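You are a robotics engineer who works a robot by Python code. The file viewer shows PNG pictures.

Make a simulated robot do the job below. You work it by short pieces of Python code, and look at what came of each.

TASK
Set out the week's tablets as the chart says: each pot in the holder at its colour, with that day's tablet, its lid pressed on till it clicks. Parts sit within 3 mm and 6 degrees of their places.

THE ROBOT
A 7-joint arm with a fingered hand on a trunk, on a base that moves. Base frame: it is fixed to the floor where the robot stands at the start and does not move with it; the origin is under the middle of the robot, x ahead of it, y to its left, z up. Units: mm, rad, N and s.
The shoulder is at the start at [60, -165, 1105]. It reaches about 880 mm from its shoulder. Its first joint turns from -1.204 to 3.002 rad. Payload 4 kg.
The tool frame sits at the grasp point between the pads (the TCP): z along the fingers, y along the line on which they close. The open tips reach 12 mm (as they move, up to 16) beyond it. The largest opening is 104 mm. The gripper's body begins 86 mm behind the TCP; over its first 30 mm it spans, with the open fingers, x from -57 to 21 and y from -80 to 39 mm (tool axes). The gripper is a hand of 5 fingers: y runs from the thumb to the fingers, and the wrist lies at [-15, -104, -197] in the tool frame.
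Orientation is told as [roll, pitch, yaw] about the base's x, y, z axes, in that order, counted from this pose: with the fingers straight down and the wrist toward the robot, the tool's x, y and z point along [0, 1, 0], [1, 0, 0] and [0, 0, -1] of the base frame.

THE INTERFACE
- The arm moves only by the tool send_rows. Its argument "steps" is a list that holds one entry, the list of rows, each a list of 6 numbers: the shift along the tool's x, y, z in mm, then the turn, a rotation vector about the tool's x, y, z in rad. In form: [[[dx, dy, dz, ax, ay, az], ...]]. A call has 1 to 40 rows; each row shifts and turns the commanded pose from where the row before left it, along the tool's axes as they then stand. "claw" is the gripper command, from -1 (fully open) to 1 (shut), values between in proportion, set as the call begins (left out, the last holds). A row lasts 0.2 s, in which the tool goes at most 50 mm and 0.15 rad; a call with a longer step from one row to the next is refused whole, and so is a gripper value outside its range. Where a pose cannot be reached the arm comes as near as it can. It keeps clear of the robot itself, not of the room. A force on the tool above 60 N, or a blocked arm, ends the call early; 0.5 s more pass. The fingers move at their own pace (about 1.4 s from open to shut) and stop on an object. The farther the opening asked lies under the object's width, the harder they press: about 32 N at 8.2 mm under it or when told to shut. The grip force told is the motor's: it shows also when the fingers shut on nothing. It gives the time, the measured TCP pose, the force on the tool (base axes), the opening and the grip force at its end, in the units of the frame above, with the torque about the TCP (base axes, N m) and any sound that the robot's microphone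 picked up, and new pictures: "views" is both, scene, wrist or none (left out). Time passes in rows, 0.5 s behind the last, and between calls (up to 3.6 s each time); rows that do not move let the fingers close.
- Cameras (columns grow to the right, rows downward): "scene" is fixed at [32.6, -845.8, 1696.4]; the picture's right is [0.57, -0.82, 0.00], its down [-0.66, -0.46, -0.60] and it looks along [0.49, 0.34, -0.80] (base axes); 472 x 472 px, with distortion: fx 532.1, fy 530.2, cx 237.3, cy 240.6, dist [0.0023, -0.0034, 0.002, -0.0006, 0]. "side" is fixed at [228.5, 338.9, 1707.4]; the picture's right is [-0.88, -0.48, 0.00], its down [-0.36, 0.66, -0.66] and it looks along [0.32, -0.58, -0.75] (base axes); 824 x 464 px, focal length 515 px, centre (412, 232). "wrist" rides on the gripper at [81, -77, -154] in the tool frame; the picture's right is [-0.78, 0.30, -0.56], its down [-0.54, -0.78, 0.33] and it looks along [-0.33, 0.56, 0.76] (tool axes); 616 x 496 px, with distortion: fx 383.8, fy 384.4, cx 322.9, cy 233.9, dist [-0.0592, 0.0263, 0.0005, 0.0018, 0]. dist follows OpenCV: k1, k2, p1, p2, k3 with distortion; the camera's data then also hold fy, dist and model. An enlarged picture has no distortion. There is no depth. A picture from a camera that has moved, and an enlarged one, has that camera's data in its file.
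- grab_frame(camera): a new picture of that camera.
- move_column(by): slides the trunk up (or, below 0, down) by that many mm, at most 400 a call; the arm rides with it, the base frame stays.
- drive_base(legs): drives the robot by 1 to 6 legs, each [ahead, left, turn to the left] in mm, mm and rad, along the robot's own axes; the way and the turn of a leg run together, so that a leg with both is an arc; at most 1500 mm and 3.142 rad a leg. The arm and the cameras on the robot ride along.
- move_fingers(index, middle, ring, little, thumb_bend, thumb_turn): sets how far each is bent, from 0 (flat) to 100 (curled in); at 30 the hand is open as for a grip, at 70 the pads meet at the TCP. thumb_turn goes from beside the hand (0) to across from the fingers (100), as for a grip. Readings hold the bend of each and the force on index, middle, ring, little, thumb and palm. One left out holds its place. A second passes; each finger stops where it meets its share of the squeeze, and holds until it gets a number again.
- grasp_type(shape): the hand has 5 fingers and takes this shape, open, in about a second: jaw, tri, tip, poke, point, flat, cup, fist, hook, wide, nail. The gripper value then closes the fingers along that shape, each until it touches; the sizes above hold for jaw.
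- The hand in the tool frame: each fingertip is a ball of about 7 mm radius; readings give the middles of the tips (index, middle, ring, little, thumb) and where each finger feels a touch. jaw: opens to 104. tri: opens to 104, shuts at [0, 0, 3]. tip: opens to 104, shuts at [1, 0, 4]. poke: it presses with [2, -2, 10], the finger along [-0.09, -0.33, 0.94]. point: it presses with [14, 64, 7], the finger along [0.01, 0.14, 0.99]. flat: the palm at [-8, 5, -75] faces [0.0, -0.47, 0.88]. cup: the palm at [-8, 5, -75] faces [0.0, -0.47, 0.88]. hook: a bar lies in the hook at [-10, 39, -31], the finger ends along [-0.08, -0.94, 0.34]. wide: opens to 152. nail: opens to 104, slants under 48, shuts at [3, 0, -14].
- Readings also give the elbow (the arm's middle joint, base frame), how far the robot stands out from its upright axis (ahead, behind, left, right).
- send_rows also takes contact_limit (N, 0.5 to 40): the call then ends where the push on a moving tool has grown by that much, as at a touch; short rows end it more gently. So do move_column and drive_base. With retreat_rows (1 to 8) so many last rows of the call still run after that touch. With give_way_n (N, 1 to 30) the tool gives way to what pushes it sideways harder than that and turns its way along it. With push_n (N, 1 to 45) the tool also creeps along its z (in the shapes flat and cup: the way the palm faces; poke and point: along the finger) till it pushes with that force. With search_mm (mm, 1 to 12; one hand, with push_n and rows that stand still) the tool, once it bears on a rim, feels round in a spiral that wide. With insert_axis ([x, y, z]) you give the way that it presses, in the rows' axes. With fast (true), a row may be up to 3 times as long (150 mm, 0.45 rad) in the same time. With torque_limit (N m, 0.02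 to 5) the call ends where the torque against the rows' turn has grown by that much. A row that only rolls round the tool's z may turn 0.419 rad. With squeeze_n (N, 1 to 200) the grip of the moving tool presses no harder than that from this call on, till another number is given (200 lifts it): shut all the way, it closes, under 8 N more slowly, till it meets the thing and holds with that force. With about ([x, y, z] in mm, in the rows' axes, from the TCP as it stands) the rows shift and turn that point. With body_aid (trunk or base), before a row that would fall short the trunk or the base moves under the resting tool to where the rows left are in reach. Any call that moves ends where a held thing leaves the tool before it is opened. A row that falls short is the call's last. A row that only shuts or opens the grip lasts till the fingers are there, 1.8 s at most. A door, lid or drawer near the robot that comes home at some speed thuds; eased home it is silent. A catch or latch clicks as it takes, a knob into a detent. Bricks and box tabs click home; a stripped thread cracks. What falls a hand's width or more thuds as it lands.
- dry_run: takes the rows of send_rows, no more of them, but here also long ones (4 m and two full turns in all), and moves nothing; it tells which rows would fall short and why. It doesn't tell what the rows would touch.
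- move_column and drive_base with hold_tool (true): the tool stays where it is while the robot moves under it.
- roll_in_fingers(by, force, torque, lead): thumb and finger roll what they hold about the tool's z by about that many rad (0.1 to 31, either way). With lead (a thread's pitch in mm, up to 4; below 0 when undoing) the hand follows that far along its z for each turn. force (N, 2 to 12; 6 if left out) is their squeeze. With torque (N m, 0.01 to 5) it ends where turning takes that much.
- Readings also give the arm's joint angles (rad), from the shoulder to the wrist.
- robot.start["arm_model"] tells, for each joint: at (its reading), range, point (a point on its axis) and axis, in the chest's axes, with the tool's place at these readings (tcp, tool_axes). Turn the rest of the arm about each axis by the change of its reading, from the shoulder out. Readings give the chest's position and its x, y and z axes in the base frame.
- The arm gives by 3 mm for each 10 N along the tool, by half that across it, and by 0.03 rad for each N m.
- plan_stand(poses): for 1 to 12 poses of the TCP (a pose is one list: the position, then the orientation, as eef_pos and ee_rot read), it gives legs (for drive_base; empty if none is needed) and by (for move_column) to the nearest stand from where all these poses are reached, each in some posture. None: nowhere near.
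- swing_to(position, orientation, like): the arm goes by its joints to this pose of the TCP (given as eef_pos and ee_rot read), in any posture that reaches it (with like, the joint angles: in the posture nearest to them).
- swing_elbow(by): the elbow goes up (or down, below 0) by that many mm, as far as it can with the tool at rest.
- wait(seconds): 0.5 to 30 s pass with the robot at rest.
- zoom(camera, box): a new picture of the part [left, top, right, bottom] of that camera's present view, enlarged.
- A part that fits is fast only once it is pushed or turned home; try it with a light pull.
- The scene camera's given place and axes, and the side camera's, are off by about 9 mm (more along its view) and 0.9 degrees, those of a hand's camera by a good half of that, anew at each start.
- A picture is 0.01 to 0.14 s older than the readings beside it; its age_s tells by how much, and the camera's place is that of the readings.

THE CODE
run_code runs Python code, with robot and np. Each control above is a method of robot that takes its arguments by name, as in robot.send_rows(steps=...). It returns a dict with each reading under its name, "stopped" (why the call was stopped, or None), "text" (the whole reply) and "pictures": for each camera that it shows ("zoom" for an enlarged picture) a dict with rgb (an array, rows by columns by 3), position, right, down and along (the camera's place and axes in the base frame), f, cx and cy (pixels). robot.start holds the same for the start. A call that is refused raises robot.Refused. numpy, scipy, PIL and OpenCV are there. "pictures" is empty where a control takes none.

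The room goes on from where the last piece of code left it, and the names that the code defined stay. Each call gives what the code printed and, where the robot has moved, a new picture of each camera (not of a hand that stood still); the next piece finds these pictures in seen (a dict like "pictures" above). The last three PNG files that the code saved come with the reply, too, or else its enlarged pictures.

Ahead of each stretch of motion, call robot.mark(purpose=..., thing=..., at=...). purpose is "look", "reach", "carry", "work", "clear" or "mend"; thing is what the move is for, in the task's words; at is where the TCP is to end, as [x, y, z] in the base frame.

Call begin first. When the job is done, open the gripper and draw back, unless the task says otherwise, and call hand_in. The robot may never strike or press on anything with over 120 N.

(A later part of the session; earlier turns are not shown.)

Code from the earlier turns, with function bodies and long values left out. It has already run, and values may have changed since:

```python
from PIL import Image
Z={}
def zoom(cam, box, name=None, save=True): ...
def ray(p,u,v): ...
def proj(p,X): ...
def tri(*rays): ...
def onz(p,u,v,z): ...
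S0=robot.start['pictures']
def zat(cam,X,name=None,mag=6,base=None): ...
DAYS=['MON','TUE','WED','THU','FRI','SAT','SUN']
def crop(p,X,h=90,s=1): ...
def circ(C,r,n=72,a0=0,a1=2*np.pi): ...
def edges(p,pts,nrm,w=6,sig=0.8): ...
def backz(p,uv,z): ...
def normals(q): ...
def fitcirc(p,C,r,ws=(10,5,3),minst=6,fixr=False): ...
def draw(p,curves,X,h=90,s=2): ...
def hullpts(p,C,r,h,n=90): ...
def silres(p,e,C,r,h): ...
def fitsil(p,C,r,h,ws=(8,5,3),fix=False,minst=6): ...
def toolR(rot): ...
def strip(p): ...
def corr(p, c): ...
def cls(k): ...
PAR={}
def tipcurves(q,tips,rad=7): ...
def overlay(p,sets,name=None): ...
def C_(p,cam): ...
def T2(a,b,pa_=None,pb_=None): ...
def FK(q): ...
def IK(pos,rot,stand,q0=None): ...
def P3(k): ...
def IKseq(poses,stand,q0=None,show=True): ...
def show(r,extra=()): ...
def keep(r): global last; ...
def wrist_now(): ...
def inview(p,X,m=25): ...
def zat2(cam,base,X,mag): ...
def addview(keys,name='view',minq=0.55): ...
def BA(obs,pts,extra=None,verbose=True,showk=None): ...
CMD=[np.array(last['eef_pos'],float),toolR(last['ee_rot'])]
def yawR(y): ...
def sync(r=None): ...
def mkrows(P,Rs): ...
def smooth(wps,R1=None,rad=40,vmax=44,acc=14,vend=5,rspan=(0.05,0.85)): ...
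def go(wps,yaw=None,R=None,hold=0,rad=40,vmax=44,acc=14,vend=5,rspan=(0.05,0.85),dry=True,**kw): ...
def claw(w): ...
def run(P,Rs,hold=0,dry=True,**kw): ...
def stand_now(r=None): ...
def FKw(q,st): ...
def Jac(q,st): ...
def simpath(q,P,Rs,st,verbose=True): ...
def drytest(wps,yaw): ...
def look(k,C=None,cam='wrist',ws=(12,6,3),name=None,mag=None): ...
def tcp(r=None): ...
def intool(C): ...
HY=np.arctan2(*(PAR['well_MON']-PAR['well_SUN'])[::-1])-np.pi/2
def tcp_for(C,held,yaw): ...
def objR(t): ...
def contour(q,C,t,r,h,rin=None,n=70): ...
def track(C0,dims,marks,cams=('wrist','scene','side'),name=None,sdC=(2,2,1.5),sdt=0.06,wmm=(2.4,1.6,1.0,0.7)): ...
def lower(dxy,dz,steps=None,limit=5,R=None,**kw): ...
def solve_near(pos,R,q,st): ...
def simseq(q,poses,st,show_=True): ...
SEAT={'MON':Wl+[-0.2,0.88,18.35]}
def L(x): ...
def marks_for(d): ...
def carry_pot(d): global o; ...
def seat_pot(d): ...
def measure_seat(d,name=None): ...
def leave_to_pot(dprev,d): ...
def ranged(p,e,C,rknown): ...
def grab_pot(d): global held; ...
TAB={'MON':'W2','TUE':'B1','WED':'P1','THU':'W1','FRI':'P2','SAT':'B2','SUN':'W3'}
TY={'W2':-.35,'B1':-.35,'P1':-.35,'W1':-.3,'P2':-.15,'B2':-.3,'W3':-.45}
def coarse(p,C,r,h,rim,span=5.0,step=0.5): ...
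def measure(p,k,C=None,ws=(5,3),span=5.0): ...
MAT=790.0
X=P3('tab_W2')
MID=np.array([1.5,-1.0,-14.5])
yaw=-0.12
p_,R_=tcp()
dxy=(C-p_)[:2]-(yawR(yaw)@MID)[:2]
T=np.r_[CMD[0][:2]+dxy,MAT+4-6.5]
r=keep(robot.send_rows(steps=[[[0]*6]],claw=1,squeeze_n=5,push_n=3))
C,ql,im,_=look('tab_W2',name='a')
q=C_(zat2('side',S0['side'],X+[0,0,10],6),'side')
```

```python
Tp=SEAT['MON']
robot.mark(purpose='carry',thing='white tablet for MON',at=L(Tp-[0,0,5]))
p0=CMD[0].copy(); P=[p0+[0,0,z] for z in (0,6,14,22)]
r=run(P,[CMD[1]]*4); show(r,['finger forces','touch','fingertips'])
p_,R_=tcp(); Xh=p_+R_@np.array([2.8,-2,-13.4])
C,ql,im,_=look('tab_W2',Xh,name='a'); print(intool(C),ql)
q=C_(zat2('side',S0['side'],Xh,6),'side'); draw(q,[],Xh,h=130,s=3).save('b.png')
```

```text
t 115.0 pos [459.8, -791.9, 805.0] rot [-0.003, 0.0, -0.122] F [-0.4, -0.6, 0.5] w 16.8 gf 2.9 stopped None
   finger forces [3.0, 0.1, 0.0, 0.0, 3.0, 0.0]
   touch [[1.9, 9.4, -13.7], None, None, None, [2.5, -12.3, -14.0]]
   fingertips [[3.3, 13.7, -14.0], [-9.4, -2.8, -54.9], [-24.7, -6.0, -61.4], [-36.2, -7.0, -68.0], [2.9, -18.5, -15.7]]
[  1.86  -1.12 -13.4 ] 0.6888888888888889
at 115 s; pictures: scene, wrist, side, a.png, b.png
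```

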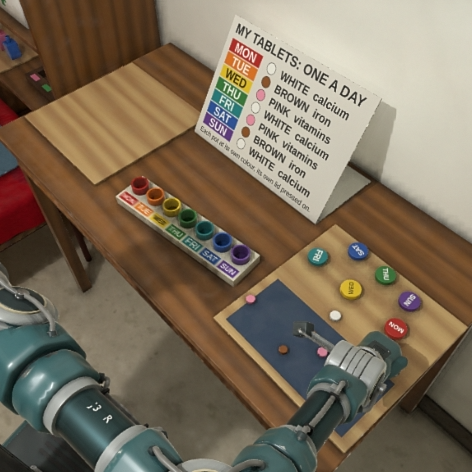

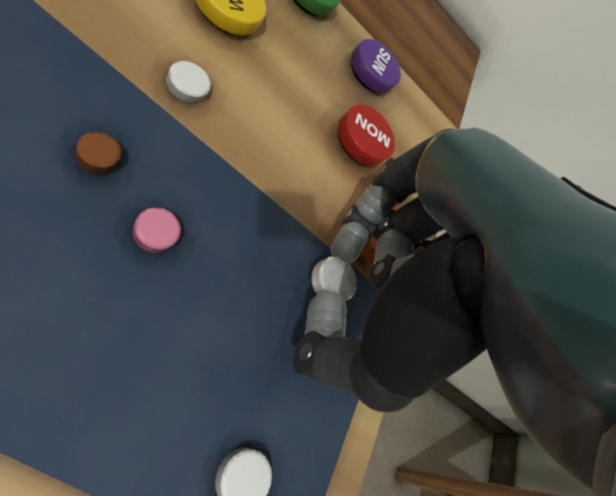

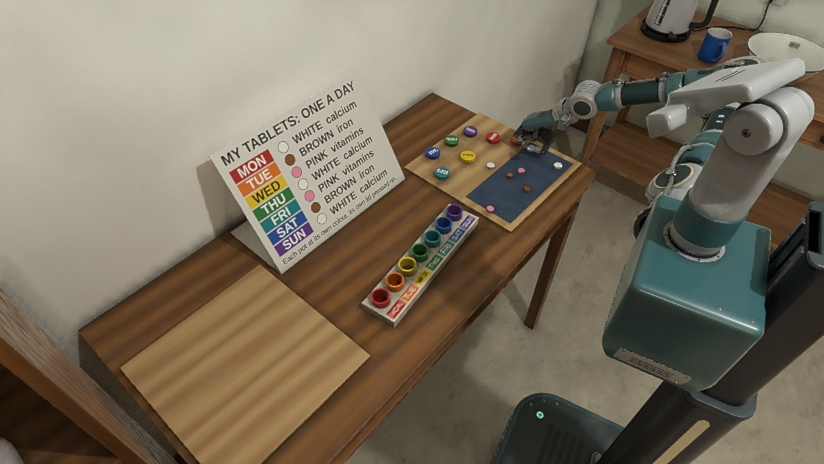

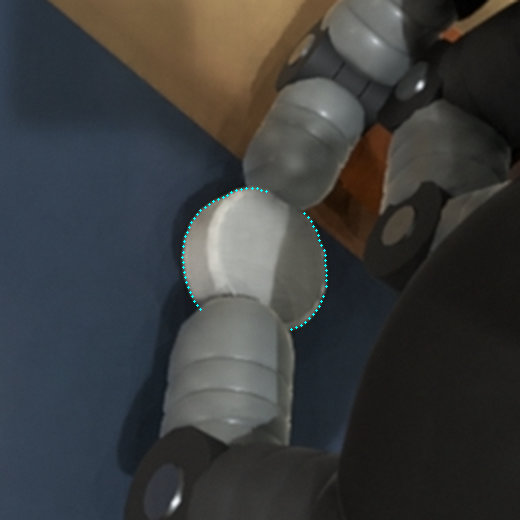

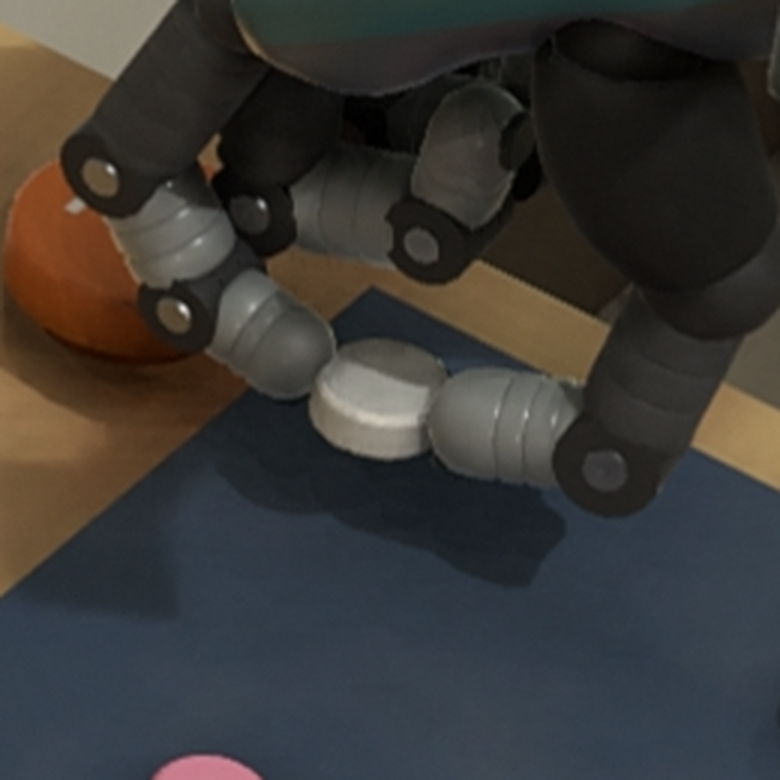

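```python
FW=np.array([np.cos(HY),np.sin(HY),0]); LF=np.array([-np.sin(HY),np.cos(HY),0])
def carry_tab(d,htab,pre=()):
    S=SEAT[d]; T=tcp_for(S,np.r_[htab[:2],0],HY); T[2]=S[2]+2.5-7.0
    v1=np.r_[CMD[0][:2],838]; v2=T-50*FW-22*LF; v2[2]=838; v3=T.copy(); v3[2]=834
    v1[:2]+=(v2-v1)[:2]/np.linalg.norm((v2-v1)[:2])*8
    P,Rs=smooth([v1,v2,v3,T],yawR(HY),rad=[24,45,14],vmax=40,acc=9,vend=3,rspan=(.1,.8))
    r=run(P,Rs); show(r,['finger forces']); print('   err',np.array(r['eef_pos'])-T)
    p_,R_=tcp(); k='tab_'+TAB[d]; Xh=p_+R_@htab
    C,ql,im1,_=look(k,Xh,mag=2.6); print('tablet in tool',intool(C),round(ql,2),'tablet - pot',(C-S))
    q=C_(zat2('side',S0['side'],S,6),'side'); im2=draw(q,[],S,h=130,s=1)
    q=C_(zat2('scene',S0['scene'],S,6),'scene'); im3=draw(q,[],S,h=130,s=1)
    M=Image.new('RGB',(780,260)); [M.paste(im,(260*i,0)) for i,im in enumerate((im1,im2,im3))]; M.resize((1560,520),Image.LANCZOS).save('b.png')
    return C-S,ql
off,ql=carry_tab('MON',np.array([2.3,-1.4,-13.4]))
```

```text
t 119.8 pos [566.9, -171.2, 816.9] rot [0.0, 0.001, -0.092] F [-0.2, -0.3, -1.5] w 14.8 gf 4.7 stopped None
   finger forces [5.8, 0.0, 0.0, 0.0, 5.6, 0.0]
   err [-3.05  0.72 -1.1 ]
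tablet in tool [  3.49  -2.35 -13.4 ] 0.72 tablet - pot [-3.89  1.98  7.8 ]
at 120 s; pictures: scene, wrist, side, b.png
```

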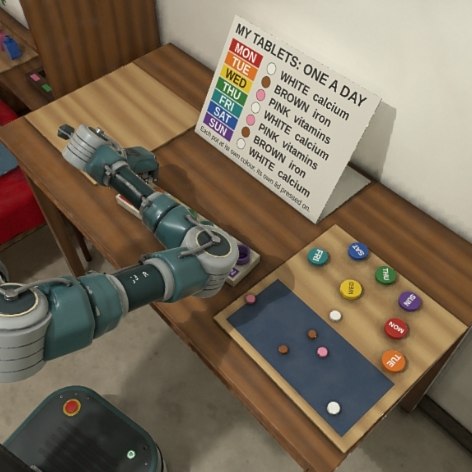

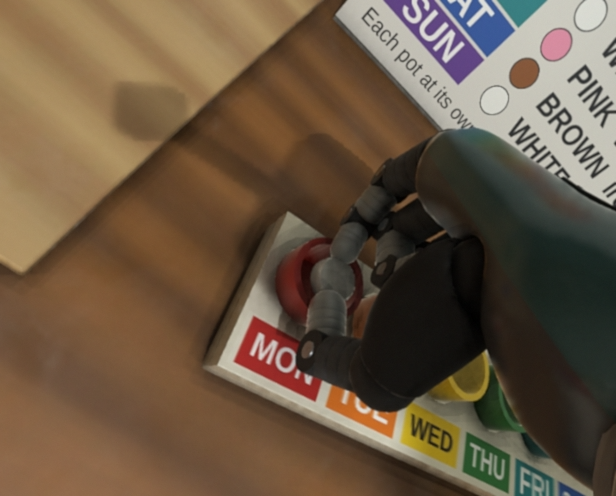

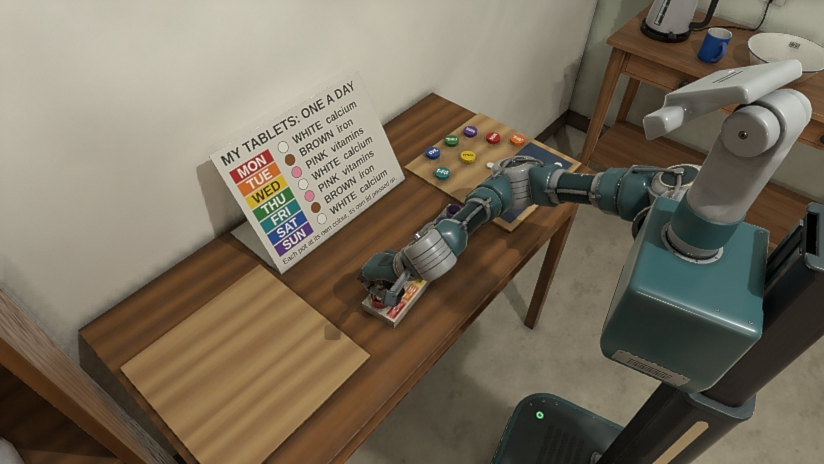

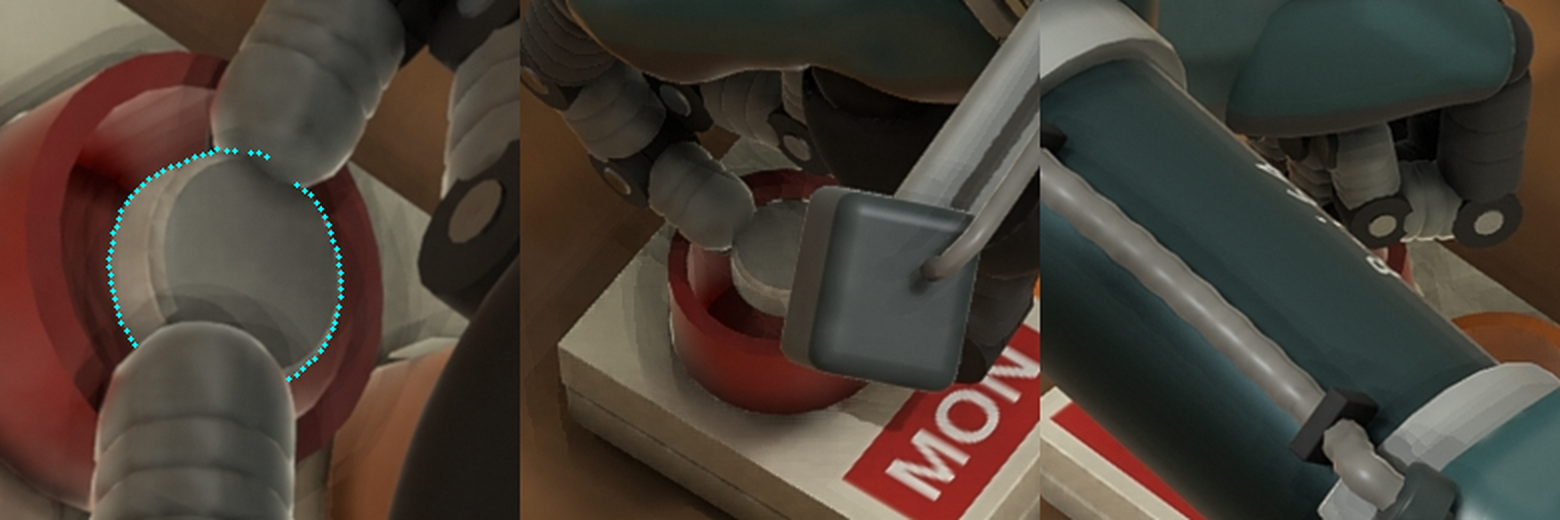

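```python
def tab_offset(d,htab):
    p_,R_=tcp(); k='tab_'+TAB[d]
    C,ql,im1,_=look(k,p_+R_@htab,mag=2.6)
    Cp,qp,im2,_=look('pot_'+d,SEAT[d],mag=2.6)
    print('tablet in tool',intool(C),round(ql,2),'pot seen - known',(Cp-SEAT[d])[:2],round(qp,2))
    ref=Cp if (qp>0.3 and np.linalg.norm(Cp-SEAT[d])<2.8) else SEAT[d]
    return (C-ref)[:2],ql,im2
off,ql,im=tab_offset('MON',np.array([2.6,-1.8,-13.4])); im.save('a.png'); print(off)
r=run([CMD[0]-np.r_[off,0]*0.6,CMD[0]-np.r_[off,0]],[CMD[1]]*2); show(r)
off,ql,im=tab_offset('MON',np.array([2.6,-1.8,-13.4])); print(off)
if np.linalg.norm(off)<2.5:
    robot.mark(purpose='clear',thing='white tablet for MON',at=L(CMD[0]))
    r=run([],[],hold=1,dry=False,claw=claw(27)); print(r['text'])
    C,ql,im,_=look('pot_MON',SEAT['MON'],name='b',mag=2.6)
```

```text
tablet in tool [  3.52  -2.36 -13.4 ] 0.73 pot seen - known [-0.71  0.82] 0.51
[-3.19  1.19]
t 120.5 pos [570.4, -171.4, 816.7] rot [-0.001, 0.0, -0.094] F [-0.7, 1.0, -0.7] w 14.8 gf 5.7 stopped None
tablet in tool [  0.66  -1.8  -13.4 ] 0.73 pot seen - known [-1.05 -0.16] 0.57
[ 0.93 -0.9 ]
clock: 122.0
eef_pos: [570.3, -171.3, 816.7]
ee_rot: [0.0, 0.0, -0.093]
ft_force: [0.6, -0.1, -0.2]
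mean force: [-0.1, 0.04, 0.01]
wrist_torque: [-0.02, -0.03, -0.01]
gripper_width: 27.3
grip_force: 0.0
shape: nail
bend: [71.0, 93.0, 96.0, 97.0, 50.0, 100.0]
finger forces: [0.1, 0.0, 0.1, 0.1, 0.0, 0.0]
fingertips: [[2.3, 21.5, -14.1], [-8.6, -3.0, -47.8], [-24.6, -6.1, -57.1], [-37.0, -6.7, -62.5], [2.1, -21.9, -15.3]]
joint angles: [1.11, 0.262, -1.33, 1.813, 0.501, -1.723, 1.429]
elbow: [407.2, -488.9, 959.6]
joints allow a turn about the tool's z of: [1.745, -4.014]
trunk travel left (down, up): [-598.0, 312.0]
robot x, y, heading: [47.6, -255.7, 0.004]
stands out: [587.0, 240.0, 240.0, 297.0]
chest position: [49.2, -254.7, 1103.8]
chest axes: [[1.0, 0.0024, -0.0027], [-0.0024, 1.0, 0.0012], [0.0027, -0.0012, 1.0]]
at 122 s; pictures: scene, wrist, side, a.png, b.png
```

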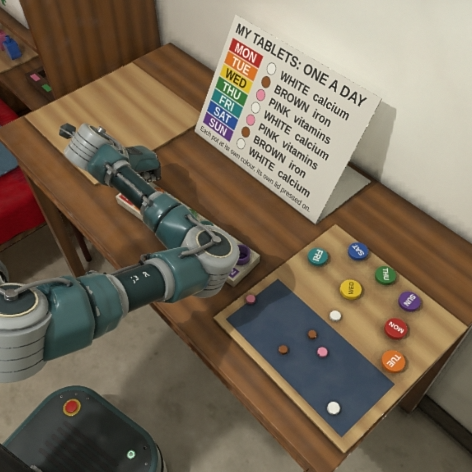

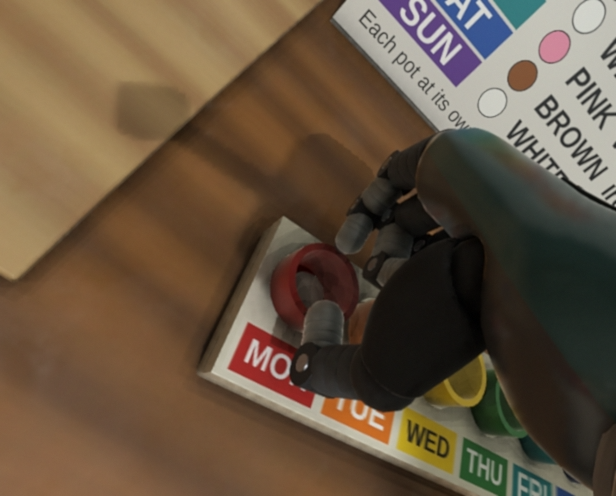

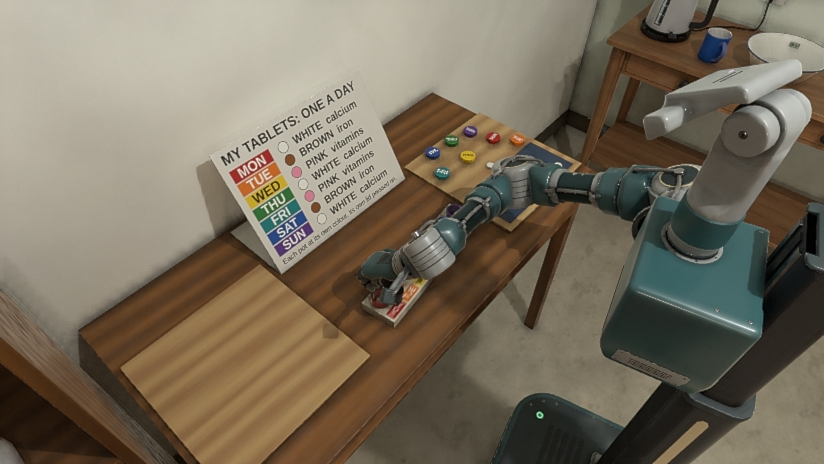

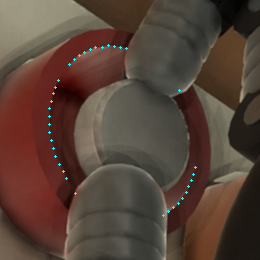

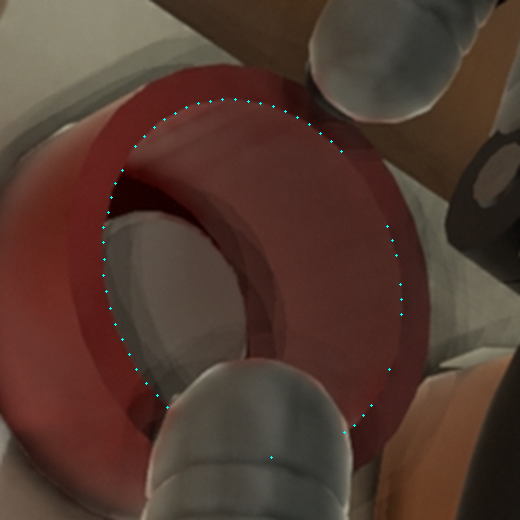

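```python
TCOL={'W':'white','B':'brown','P':'pink'}
TW={'W':32,'B':27,'P':28}
MID=np.array([2.5,-1.4,-14.5])
def reach_tab(d):
    k='tab_'+TAB[d]; X=P3(k); yaw=TY[TAB[d]]; w=TW[TAB[d][0]]
    T=tcp_for(X,MID,yaw); T[2]=MAT+12
    robot.mark(purpose='reach',thing='%s tablet for %s'%(TCOL[TAB[d][0]],d),at=L(np.r_[T[:2],783]))
    v1=np.r_[CMD[0][:2],840]; v2=np.r_[T[:2],836]
    kw={} if abs(last['gripper_width']-w)<2.5 else dict(claw=claw(w))
    return go([v1,v2,T],yaw=yaw,rad=[20,28],rspan=(.1,.8),**kw)
def pinch_tab(d,surf=MAT):
    k='tab_'+TAB[d]; X=P3(k)
    C,ql,im,_=look(k,name='a'); print('hover: tablet',C-X,round(ql,2))
    if ql<0.55 or np.linalg.norm(C-X)>4: raise RuntimeError('tablet not where expected')
    p_,R_=tcp(); dxy=(C-p_)[:2]-(R_@MID)[:2]; zt=surf-6.3+0.5*(CMD[0][2]-p_[2])
    T=np.r_[CMD[0][:2]+dxy,zt]
    r=go([T+[0,0,11],T],rad=6,acc=5,vend=2)
    r=keep(robot.send_rows(steps=[[[0]*6]*3],push_n=3)); show(r,['finger forces'])
    if max(r['finger forces'])<1.0:
        r=keep(robot.send_rows(steps=[[[0]*6]*2],push_n=3)); show(r,['finger forces'])
    CMD[0][2]=r['eef_pos'][2]-0.8
    C,ql,im,_=look(k); it=intool(C); tp=np.array(r['fingertips']); mid=(tp[0]+tp[4])/2; print('tablet in tool',it,round(ql,2),'mid',mid)
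    if abs(it[0]-MID[0])>2.6 or abs(it[1]-MID[1])>3.5: raise RuntimeError('off centre')
    r=keep(robot.send_rows(steps=[[[0]*6]],claw=1,squeeze_n=5,push_n=3))
    robot.mark(purpose='carry',thing='%s tablet for %s'%(TCOL[TAB[d][0]],d),at=L(SEAT[d]-[0,0,4.5]))
    p0=CMD[0].copy(); r=run([p0+[0,0,z] for z in (0,6,14,22)],[CMD[1]]*4); show(r,['finger forces','touch'])
    p_,R_=tcp(); Xh=p_+R_@np.r_[it[:2],it[2]]
    C,ql,im,_=look(k,Xh); h=intool(C); print('held',h,round(ql,2))
    q=C_(zat2('side',S0['side'],Xh,6),'side'); M=Image.new('RGB',(520,260)); M.paste(im,(0,0)); M.paste(draw(q,[],Xh,h=130,s=1),(260,0)); M.resize((1040,520),Image.LANCZOS).save('a.png')
    if r['gripper_width']<7 or min(r['finger forces'][0],r['finger forces'][4])<1.2: raise RuntimeError('not held')
    return h
TY.update({'B1':-.3,'P1':-.3,'W1':-.2,'P2':-.15,'B2':-.25,'W3':-.4})
reach_tab('TUE'); h=pinch_tab('TUE')
```

```text
t 125.7 pos [473.5, -682.1, 801.2] rot [0.002, -0.001, -0.297] F [0.6, -1.0, -0.6] w 27.3 gf 0.0 stopped None
   err [-2.45  0.24 -0.8 ] rows 16
hover: tablet [0.26 0.24 0.  ] 0.88
t 126.8 pos [477.6, -682.8, 783.6] rot [0.002, -0.001, -0.297] F [-0.4, -0.4, -0.3] w 27.3 gf 0.1 stopped None
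   err [-1.08 -0.48 -0.5 ] rows 4
t 127.9 pos [477.8, -682.7, 781.6] rot [0.003, -0.002, -0.297] F [-0.3, -1.0, 3.0] w 28.2 gf 0.1 stopped None
   finger forces [1.9, 0.0, 0.0, 0.0, 1.0, 0.0]
tablet in tool [  1.37  -3.71 -16.47] 0.86 mid [  2.2  -0.2 -14.7]
t 129.9 pos [478.2, -680.7, 803.7] rot [0.002, 0.003, -0.296] F [1.1, -1.0, 0.1] w 11.8 gf 3.1 stopped None
   finger forces [3.2, 0.0, 0.0, 0.0, 3.2, 0.1]
   touch [[2.0, 6.6, -12.9], None, None, None, [2.3, -7.9, -15.6]]
held [  2.21  -0.59 -16.47] 0.64
at 130 s; pictures: scene, wrist, side, a.png
```

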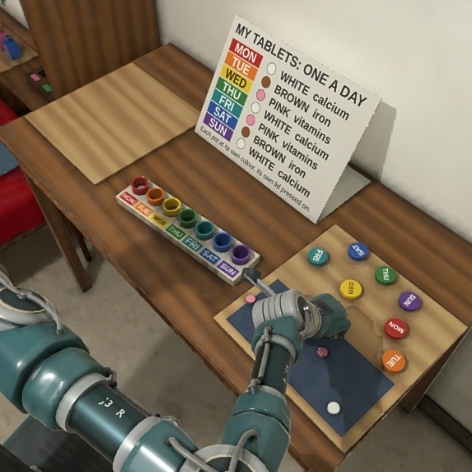

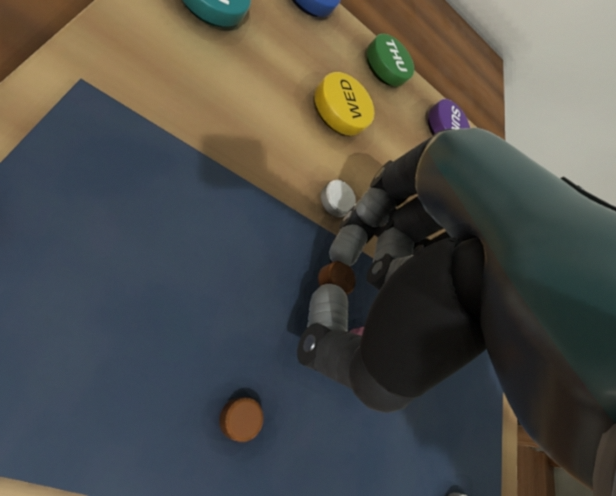

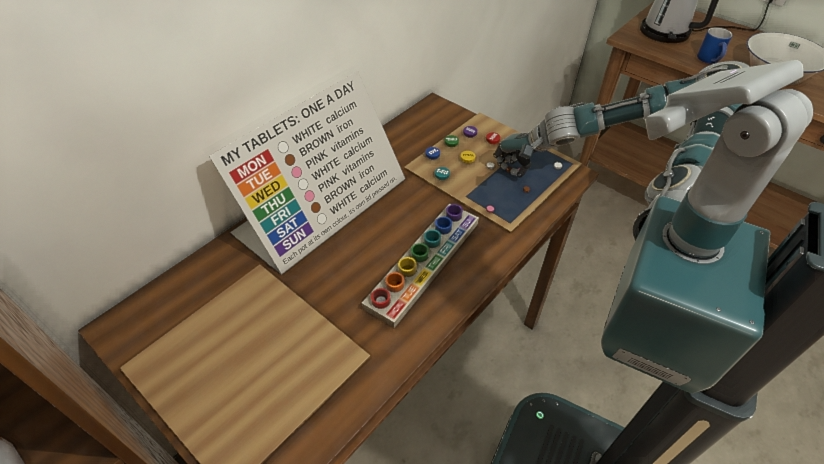

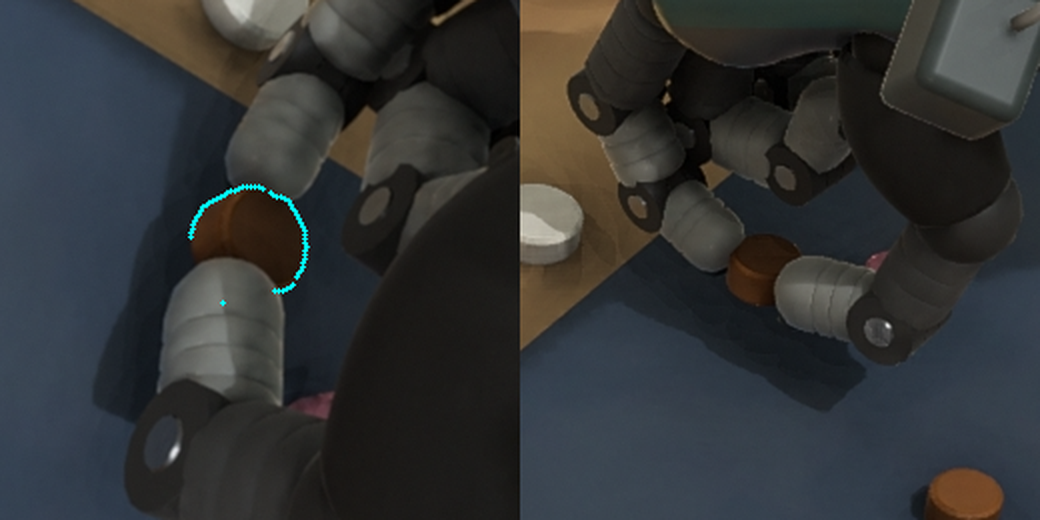

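```python
def resync(a=0.7):
    p,R=tcp(); CMD[0]=CMD[0]+a*(p-CMD[0])
def drop_tab(d,h):
    h=np.array([0.5*(h[0]+2.4),0.5*(h[1]-1.2),h[2]])
    resync(); S=SEAT[d]; T=tcp_for(S,np.r_[h[:2],0],HY); T[2]=S[2]+2.8-7.0
    v1=np.r_[CMD[0][:2],838]; v2=T-50*FW-22*LF; v2[2]=838; v3=T.copy(); v3[2]=834
    v1[:2]+=(v2-v1)[:2]/np.linalg.norm((v2-v1)[:2])*8
    P,Rs=smooth([v1,v2,v3,T],yawR(HY),rad=[24,45,14],vmax=40,acc=9,vend=3,rspan=(.1,.8))
    r=run(P,Rs); show(r,['finger forces','elbow']); print('   err',np.array(r['eef_pos'])-T)
    if r['stopped'] or r['gripper_width']<7 or min(r['finger forces'][0],r['finger forces'][4])<1.2: raise RuntimeError('not held')
    off,ql,im=tab_offset(d,h); print('offset',off)
    if ql<0.4 or np.linalg.norm(off)>6: im.save('b.png'); raise RuntimeError('unclear')
    if np.linalg.norm(off)>2.4:
        r=run([CMD[0]-np.r_[off,0]*0.6,CMD[0]-np.r_[off,0]],[CMD[1]]*2); off,ql,im=tab_offset(d,h); print('offset',off)
    robot.mark(purpose='clear',thing='%s tablet for %s'%(TCOL[TAB[d][0]],d),at=L(CMD[0]))
    i=DAYS.index(d); w=max(TW[TAB[DAYS[i+1]][0]] if i<6 else 28,{'W':27,'B':24,'P':25}[TAB[d][0]])
    r=run([],[],hold=1,dry=False,claw=claw(w)); show(r,['finger forces'])
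    C,ql,im2,_=look('pot_'+d,SEAT[d],mag=2.6)
    M=Image.new('RGB',(520,260)); M.paste(im,(0,0)); M.paste(im2,(260,0)); M.resize((1040,520),Image.LANCZOS).save('b.png')
    resync(0.5)
drop_tab('TUE',h); reach_tab('WED'); h=pinch_tab('WED')
```

```text
t 133.9 pos [562.4, -223.0, 816.4] rot [0.002, 0.006, -0.09] F [-0.1, -0.5, 0.5] w 11.5 gf 3.4 stopped None
   finger forces [3.0, 0.0, 0.2, 0.0, 3.0, 0.0]
   elbow [385.9, -532.8, 951.8]
   err [-1.8  -0.23 -1.83]
tablet in tool [  1.85  -2.46 -16.47] 0.67 pot seen - known [-1.77  0.05] 0.57
offset [-1.56 -0.64]
t 135.4 pos [562.5, -223.3, 816.5] rot [0.002, 0.006, -0.09] F [-0.4, -0.1, 0.2] w 27.4 gf 0.1 stopped None
   finger forces [0.0, 0.0, 0.0, 0.0, 0.0, 0.0]
t 138.9 pos [456.1, -717.0, 801.4] rot [0.001, 0.002, -0.297] F [0.2, -0.2, 0.2] w 27.5 gf 0.0 stopped None
   err [ 0.05 -1.19 -0.6 ] rows 16
hover: tablet [-1.37 -0.11  0.  ] 0.82
t 140.2 pos [455.9, -716.5, 785.2] rot [-0.001, 0.002, -0.297] F [0.2, 1.3, -0.2] w 27.5 gf 0.1 stopped None
   err [ 1.28 -1.79  1.2 ] rows 4
t 141.3 pos [455.9, -716.0, 782.5] rot [0.001, 0.0, -0.297] F [0.5, -0.1, 4.2] w 28.1 gf 0.0 stopped None
   finger forces [2.1, 0.0, 0.1, 0.1, 0.7, 0.0]
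tablet in tool [  3.52  -2.42 -14.61] 0.94 mid [  2.45  -0.5  -14.4 ]
t 143.3 pos [455.5, -714.1, 803.3] rot [0.0, 0.001, -0.297] F [0.6, -0.4, -0.6] w 13.3 gf 4.9 stopped None
   finger forces [4.5, 0.0, 0.0, 0.0, 4.4, 0.0]
   touch [[2.6, 7.6, -12.9], None, None, None, [3.5, -10.1, -13.8]]
held [  2.33  -1.97 -14.61] 0.71
at 143 s; pictures: scene, wrist, side, b.png, a.png
```

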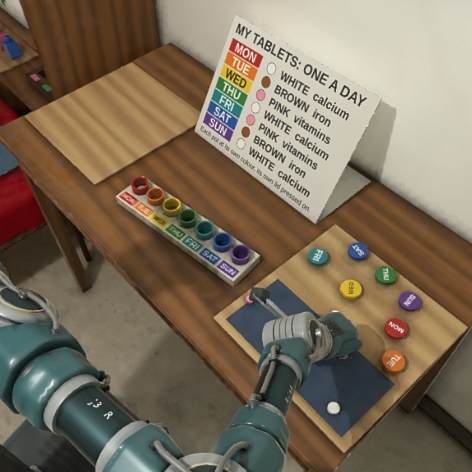

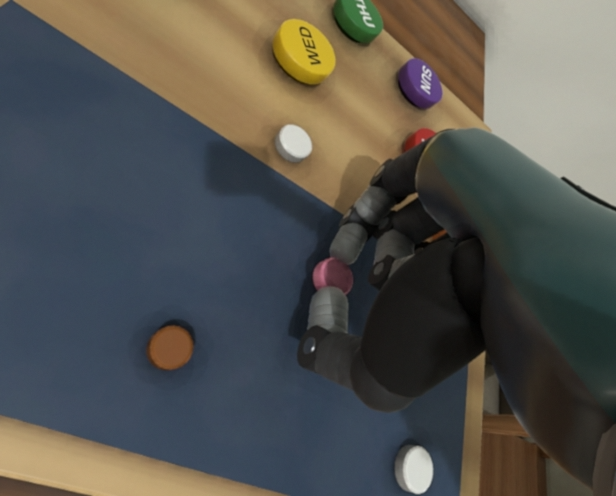

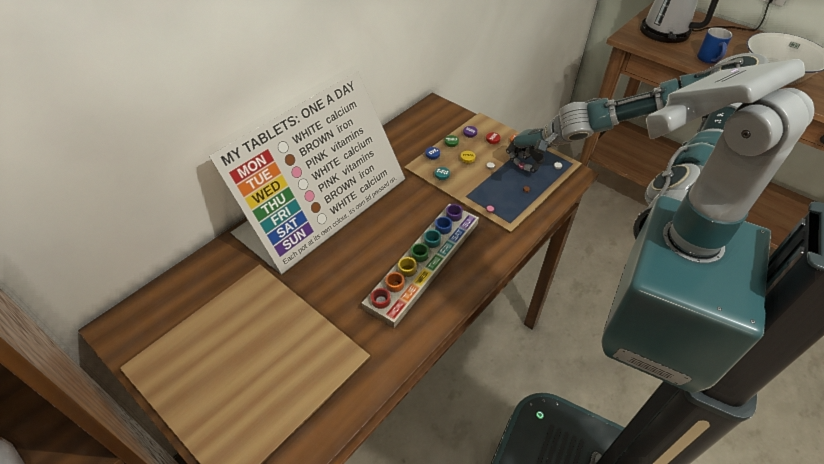

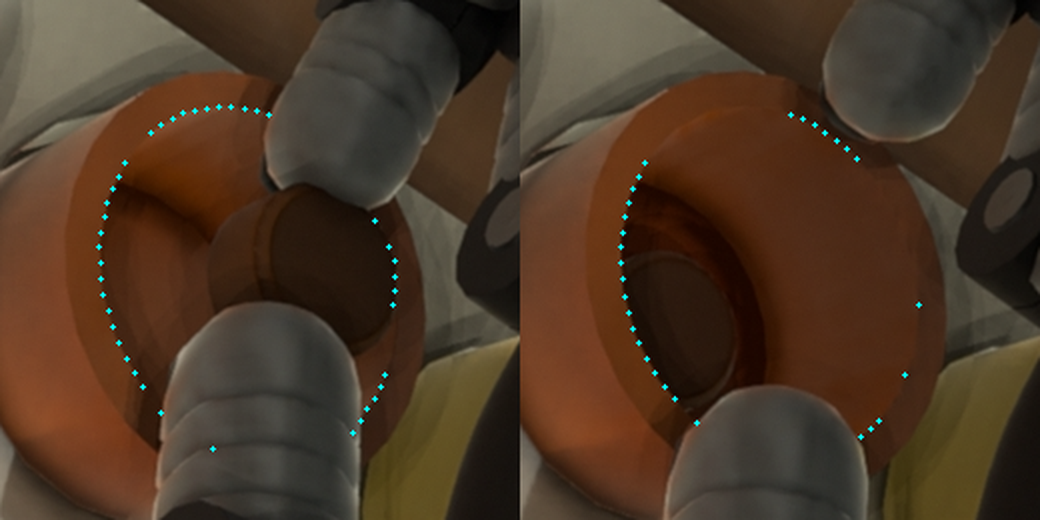

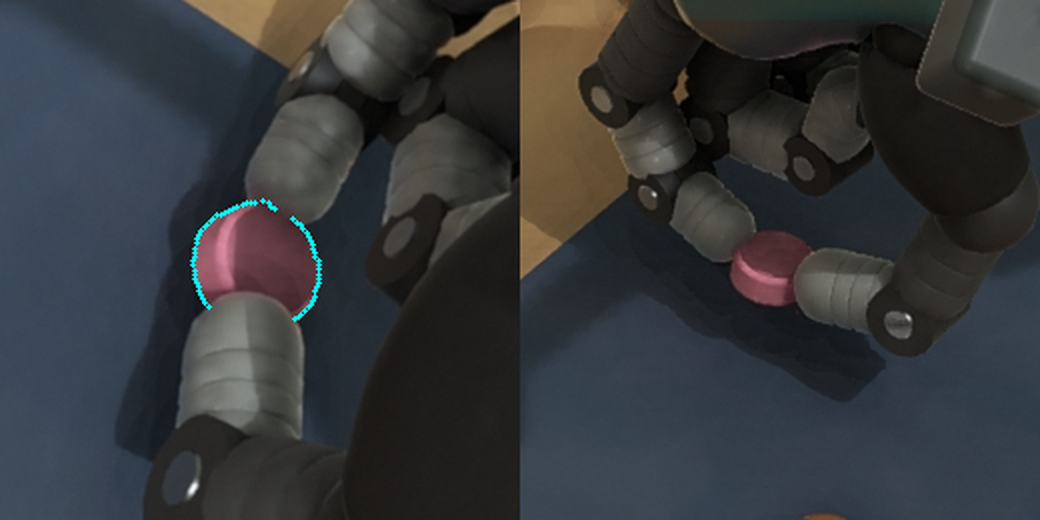

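```python
q=C_(Z['sc_right'],'scene')
mc=[onz(q,*uv,790.2) for uv in ((123,125),(334,317),(238,412),(29,200))]; print(np.array(mc))
def edist(a,b,X):
    t=(b-a)[:2]/np.linalg.norm((b-a)[:2]); return round(float(t[0]*(X-a)[1]-t[1]*(X-a)[0]),1),round(float(np.arctan2(t[1],t[0])),2)
print('W1',edist(mc[0],mc[1],P3('tab_W1')),'P2',edist(mc[3],mc[0],P3('tab_P2')))
drop_tab('WED',h)
```

```text
[[ 547.15 -557.21  790.2 ]
 [ 476.09 -847.97  790.2 ]
 [ 341.7  -815.    790.2 ]
 [ 410.16 -526.05  790.2 ]]
W1 (21.9, -1.81) P2 (-0.2, -0.22)
t 147.3 pos [560.7, -273.4, 818.2] rot [0.002, 0.005, -0.096] F [0.5, 0.0, -0.9] w 13.1 gf 5.0 stopped None
   finger forces [3.9, 0.1, 0.1, 0.1, 3.9, 0.1]
   elbow [366.6, -580.0, 948.9]
   err [-0.88 -0.66  0.09]
tablet in tool [  2.95  -1.94 -14.6 ] 0.7 pot seen - known [-0.75 -0.27] 0.6
offset [-0.36  0.18]
t 148.8 pos [560.7, -273.5, 818.3] rot [0.002, 0.005, -0.096] F [-1.1, 0.9, -0.3] w 31.9 gf 0.0 stopped None
   finger forces [0.1, 0.0, 0.0, 0.1, 0.1, 0.1]
at 149 s; pictures: scene, wrist, side, b.png
```

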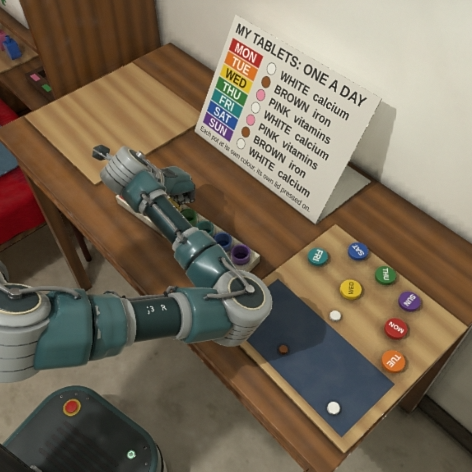

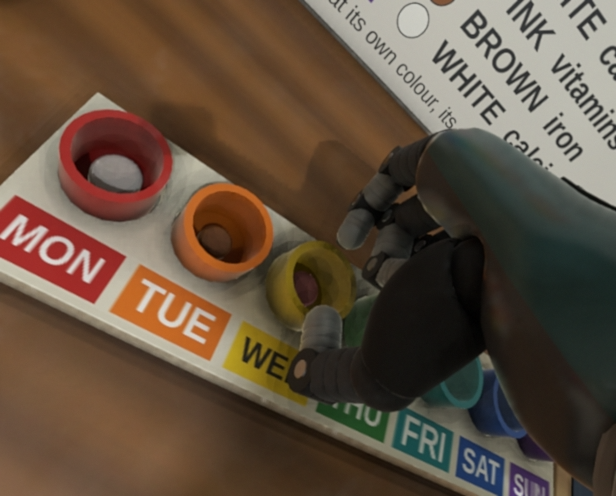

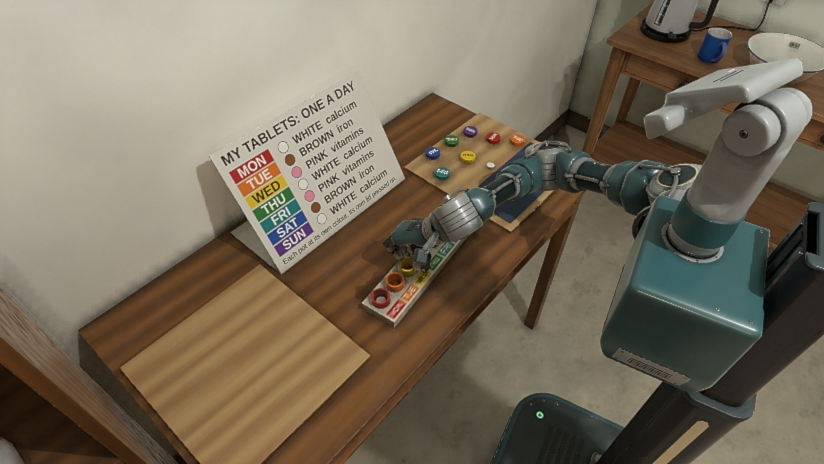

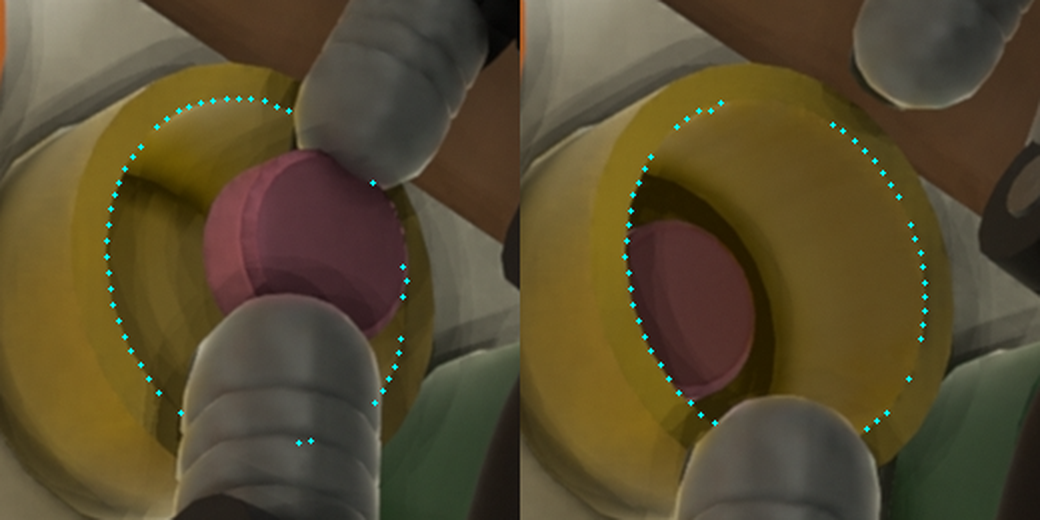

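```python
def P3(k): return np.r_[PAR[k],PAR['c_'+cls(k)][0]+{'tab_W1':-0.9,'tab_W3':0.3}.get(k,0)]
TY['W1']=-1.0; TY['P2']=-0.22
reach_tab('THU'); h=pinch_tab('THU',surf=788.9); print(last['joint angles'],last['elbow'])
```

```text
t 152.2 pos [533.6, -696.9, 801.7] rot [0.001, 0.008, -0.995] F [0.3, 0.8, -0.4] w 31.9 gf 0.1 stopped None
   err [-1.07  0.62 -0.3 ] rows 15
hover: tablet [0.42 0.36 0.  ] 0.97
t 153.4 pos [536.4, -697.3, 782.0] rot [0.003, 0.004, -0.995] F [0.7, -0.2, 1.0] w 32.0 gf 0.0 stopped None
   err [ 0.29  0.39 -0.75] rows 4
t 154.5 pos [537.5, -697.8, 781.5] rot [0.003, 0.002, -0.995] F [0.3, -0.6, 3.9] w 32.0 gf 0.0 stopped None
   finger forces [3.1, 0.0, 0.0, 0.0, 0.1, 0.0]
tablet in tool [  0.86  -2.85 -13.97] 0.88 mid [  1.9  -0.4 -14.6]
t 156.5 pos [535.6, -698.3, 801.4] rot [-0.003, 0.004, -0.996] F [1.0, -0.1, -0.3] w 15.2 gf 5.2 stopped None
   finger forces [5.1, 0.1, 0.0, 0.0, 5.0, 0.0]
   touch [[2.5, 9.8, -10.2], None, None, None, [2.0, -11.2, -12.2]]
held [  1.12  -1.25 -13.98] 0.63
[0.752, 1.353, -0.955, 1.876, 0.707, -1.417, 1.58] [178.6, -744.8, 1046.6]
at 157 s; pictures: scene, wrist, side, a.png
```

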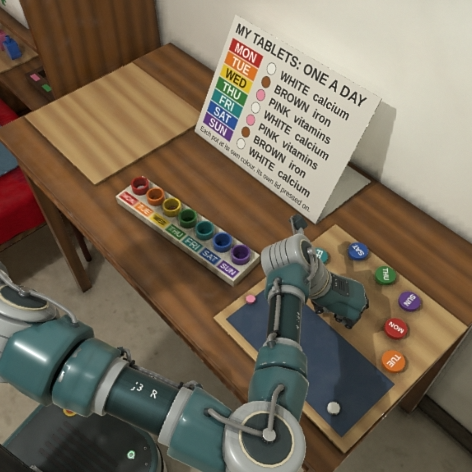

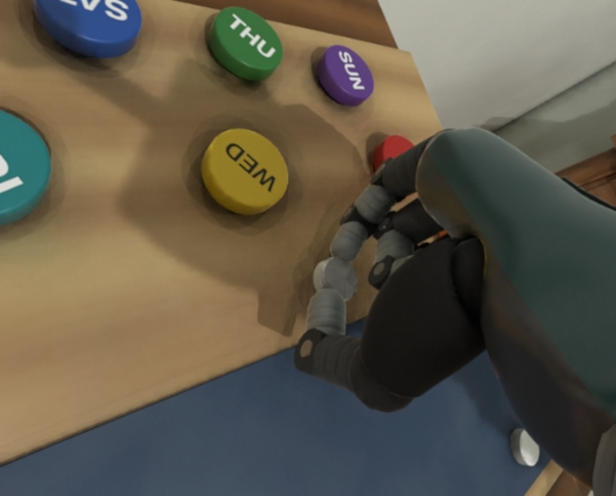

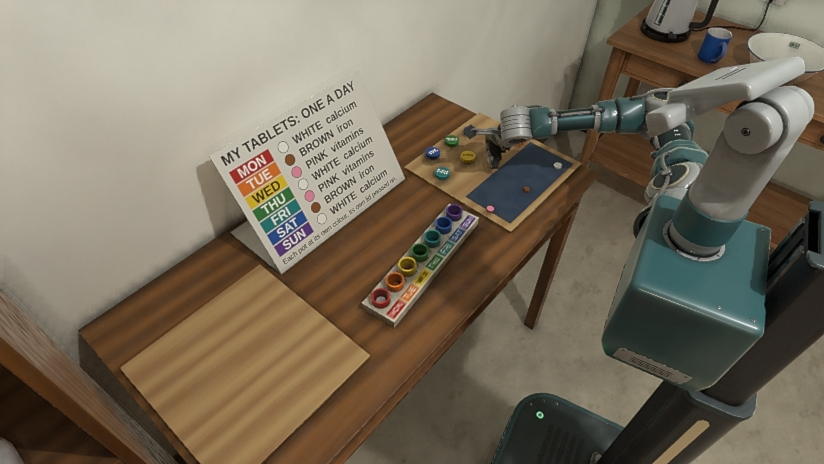

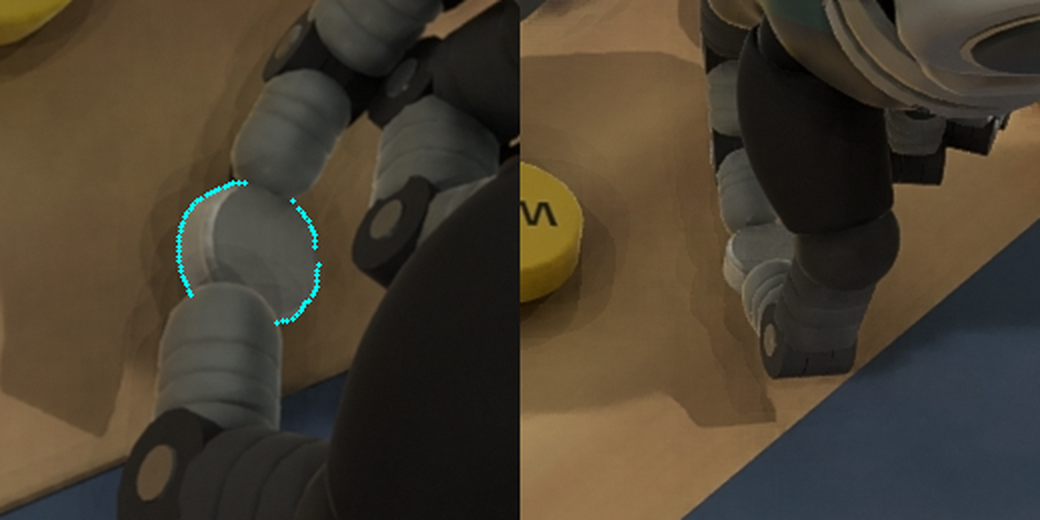

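```python
drop_tab('THU',h); reach_tab('FRI'); h=pinch_tab('FRI',surf=789.8); print(last['joint angles'],last['elbow'])
```

```text
t 160.2 pos [555.3, -320.0, 817.7] rot [0.0, 0.006, -0.096] F [0.0, -0.3, -0.7] w 15.9 gf 5.0 stopped None
   finger forces [5.8, 0.0, 0.1, 0.0, 5.6, 0.0]
   elbow [339.4, -617.3, 950.3]
   err [-0.69  1.28 -0.46]
tablet in tool [ -0.49   0.57 -13.99] 0.68 pot seen - known [-0.  -0.1] 0.57
offset [ 0.96 -1.04]
t 161.6 pos [555.3, -319.9, 817.7] rot [0.0, 0.006, -0.096] F [1.0, 0.5, 0.0] w 27.2 gf 0.1 stopped None
   finger forces [0.0, 0.1, 0.0, 0.0, 0.0, 0.1]
t 163.9 pos [475.8, -542.8, 803.4] rot [0.001, 0.006, -0.216] F [0.6, -0.5, 0.6] w 27.2 gf 0.1 stopped None
   err [1.62 0.59 1.4 ] rows 10
hover: tablet [ 0.37 -0.92  0.  ] 0.73
t 164.9 pos [473.8, -545.6, 783.5] rot [0.001, 0.006, -0.218] F [0.2, 0.3, -0.8] w 27.2 gf 0.0 stopped None
   err [ 0.94 -0.73  0.7 ] rows 4
t 166.0 pos [473.3, -544.6, 784.4] rot [0.002, 0.005, -0.216] F [0.6, 0.9, 3.6] w 28.0 gf 0.0 stopped None
   finger forces [2.5, 0.0, 0.0, 0.1, 0.8, 0.1]
tablet in tool [  3.91  -1.58 -12.69] 0.96 mid [  2.35  -0.8  -14.75]
t 167.9 pos [472.6, -545.9, 804.2] rot [0.002, 0.005, -0.218] F [-0.2, 0.2, 0.1] w 12.6 gf 3.1 stopped None
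   finger forces [2.5, 0.0, 0.1, 0.1, 2.5, 0.0]
   touch [[3.6, 7.7, -12.7], None, None, None, [4.2, -9.0, -12.9]]
held [  5.63   0.9  -12.7 ] 0.52
[0.661, 1.477, -1.004, 2.313, 0.658, -1.114, 1.269] [145.6, -756.2, 1070.6]
at 168 s; pictures: scene, wrist, side, b.png, a.png
```

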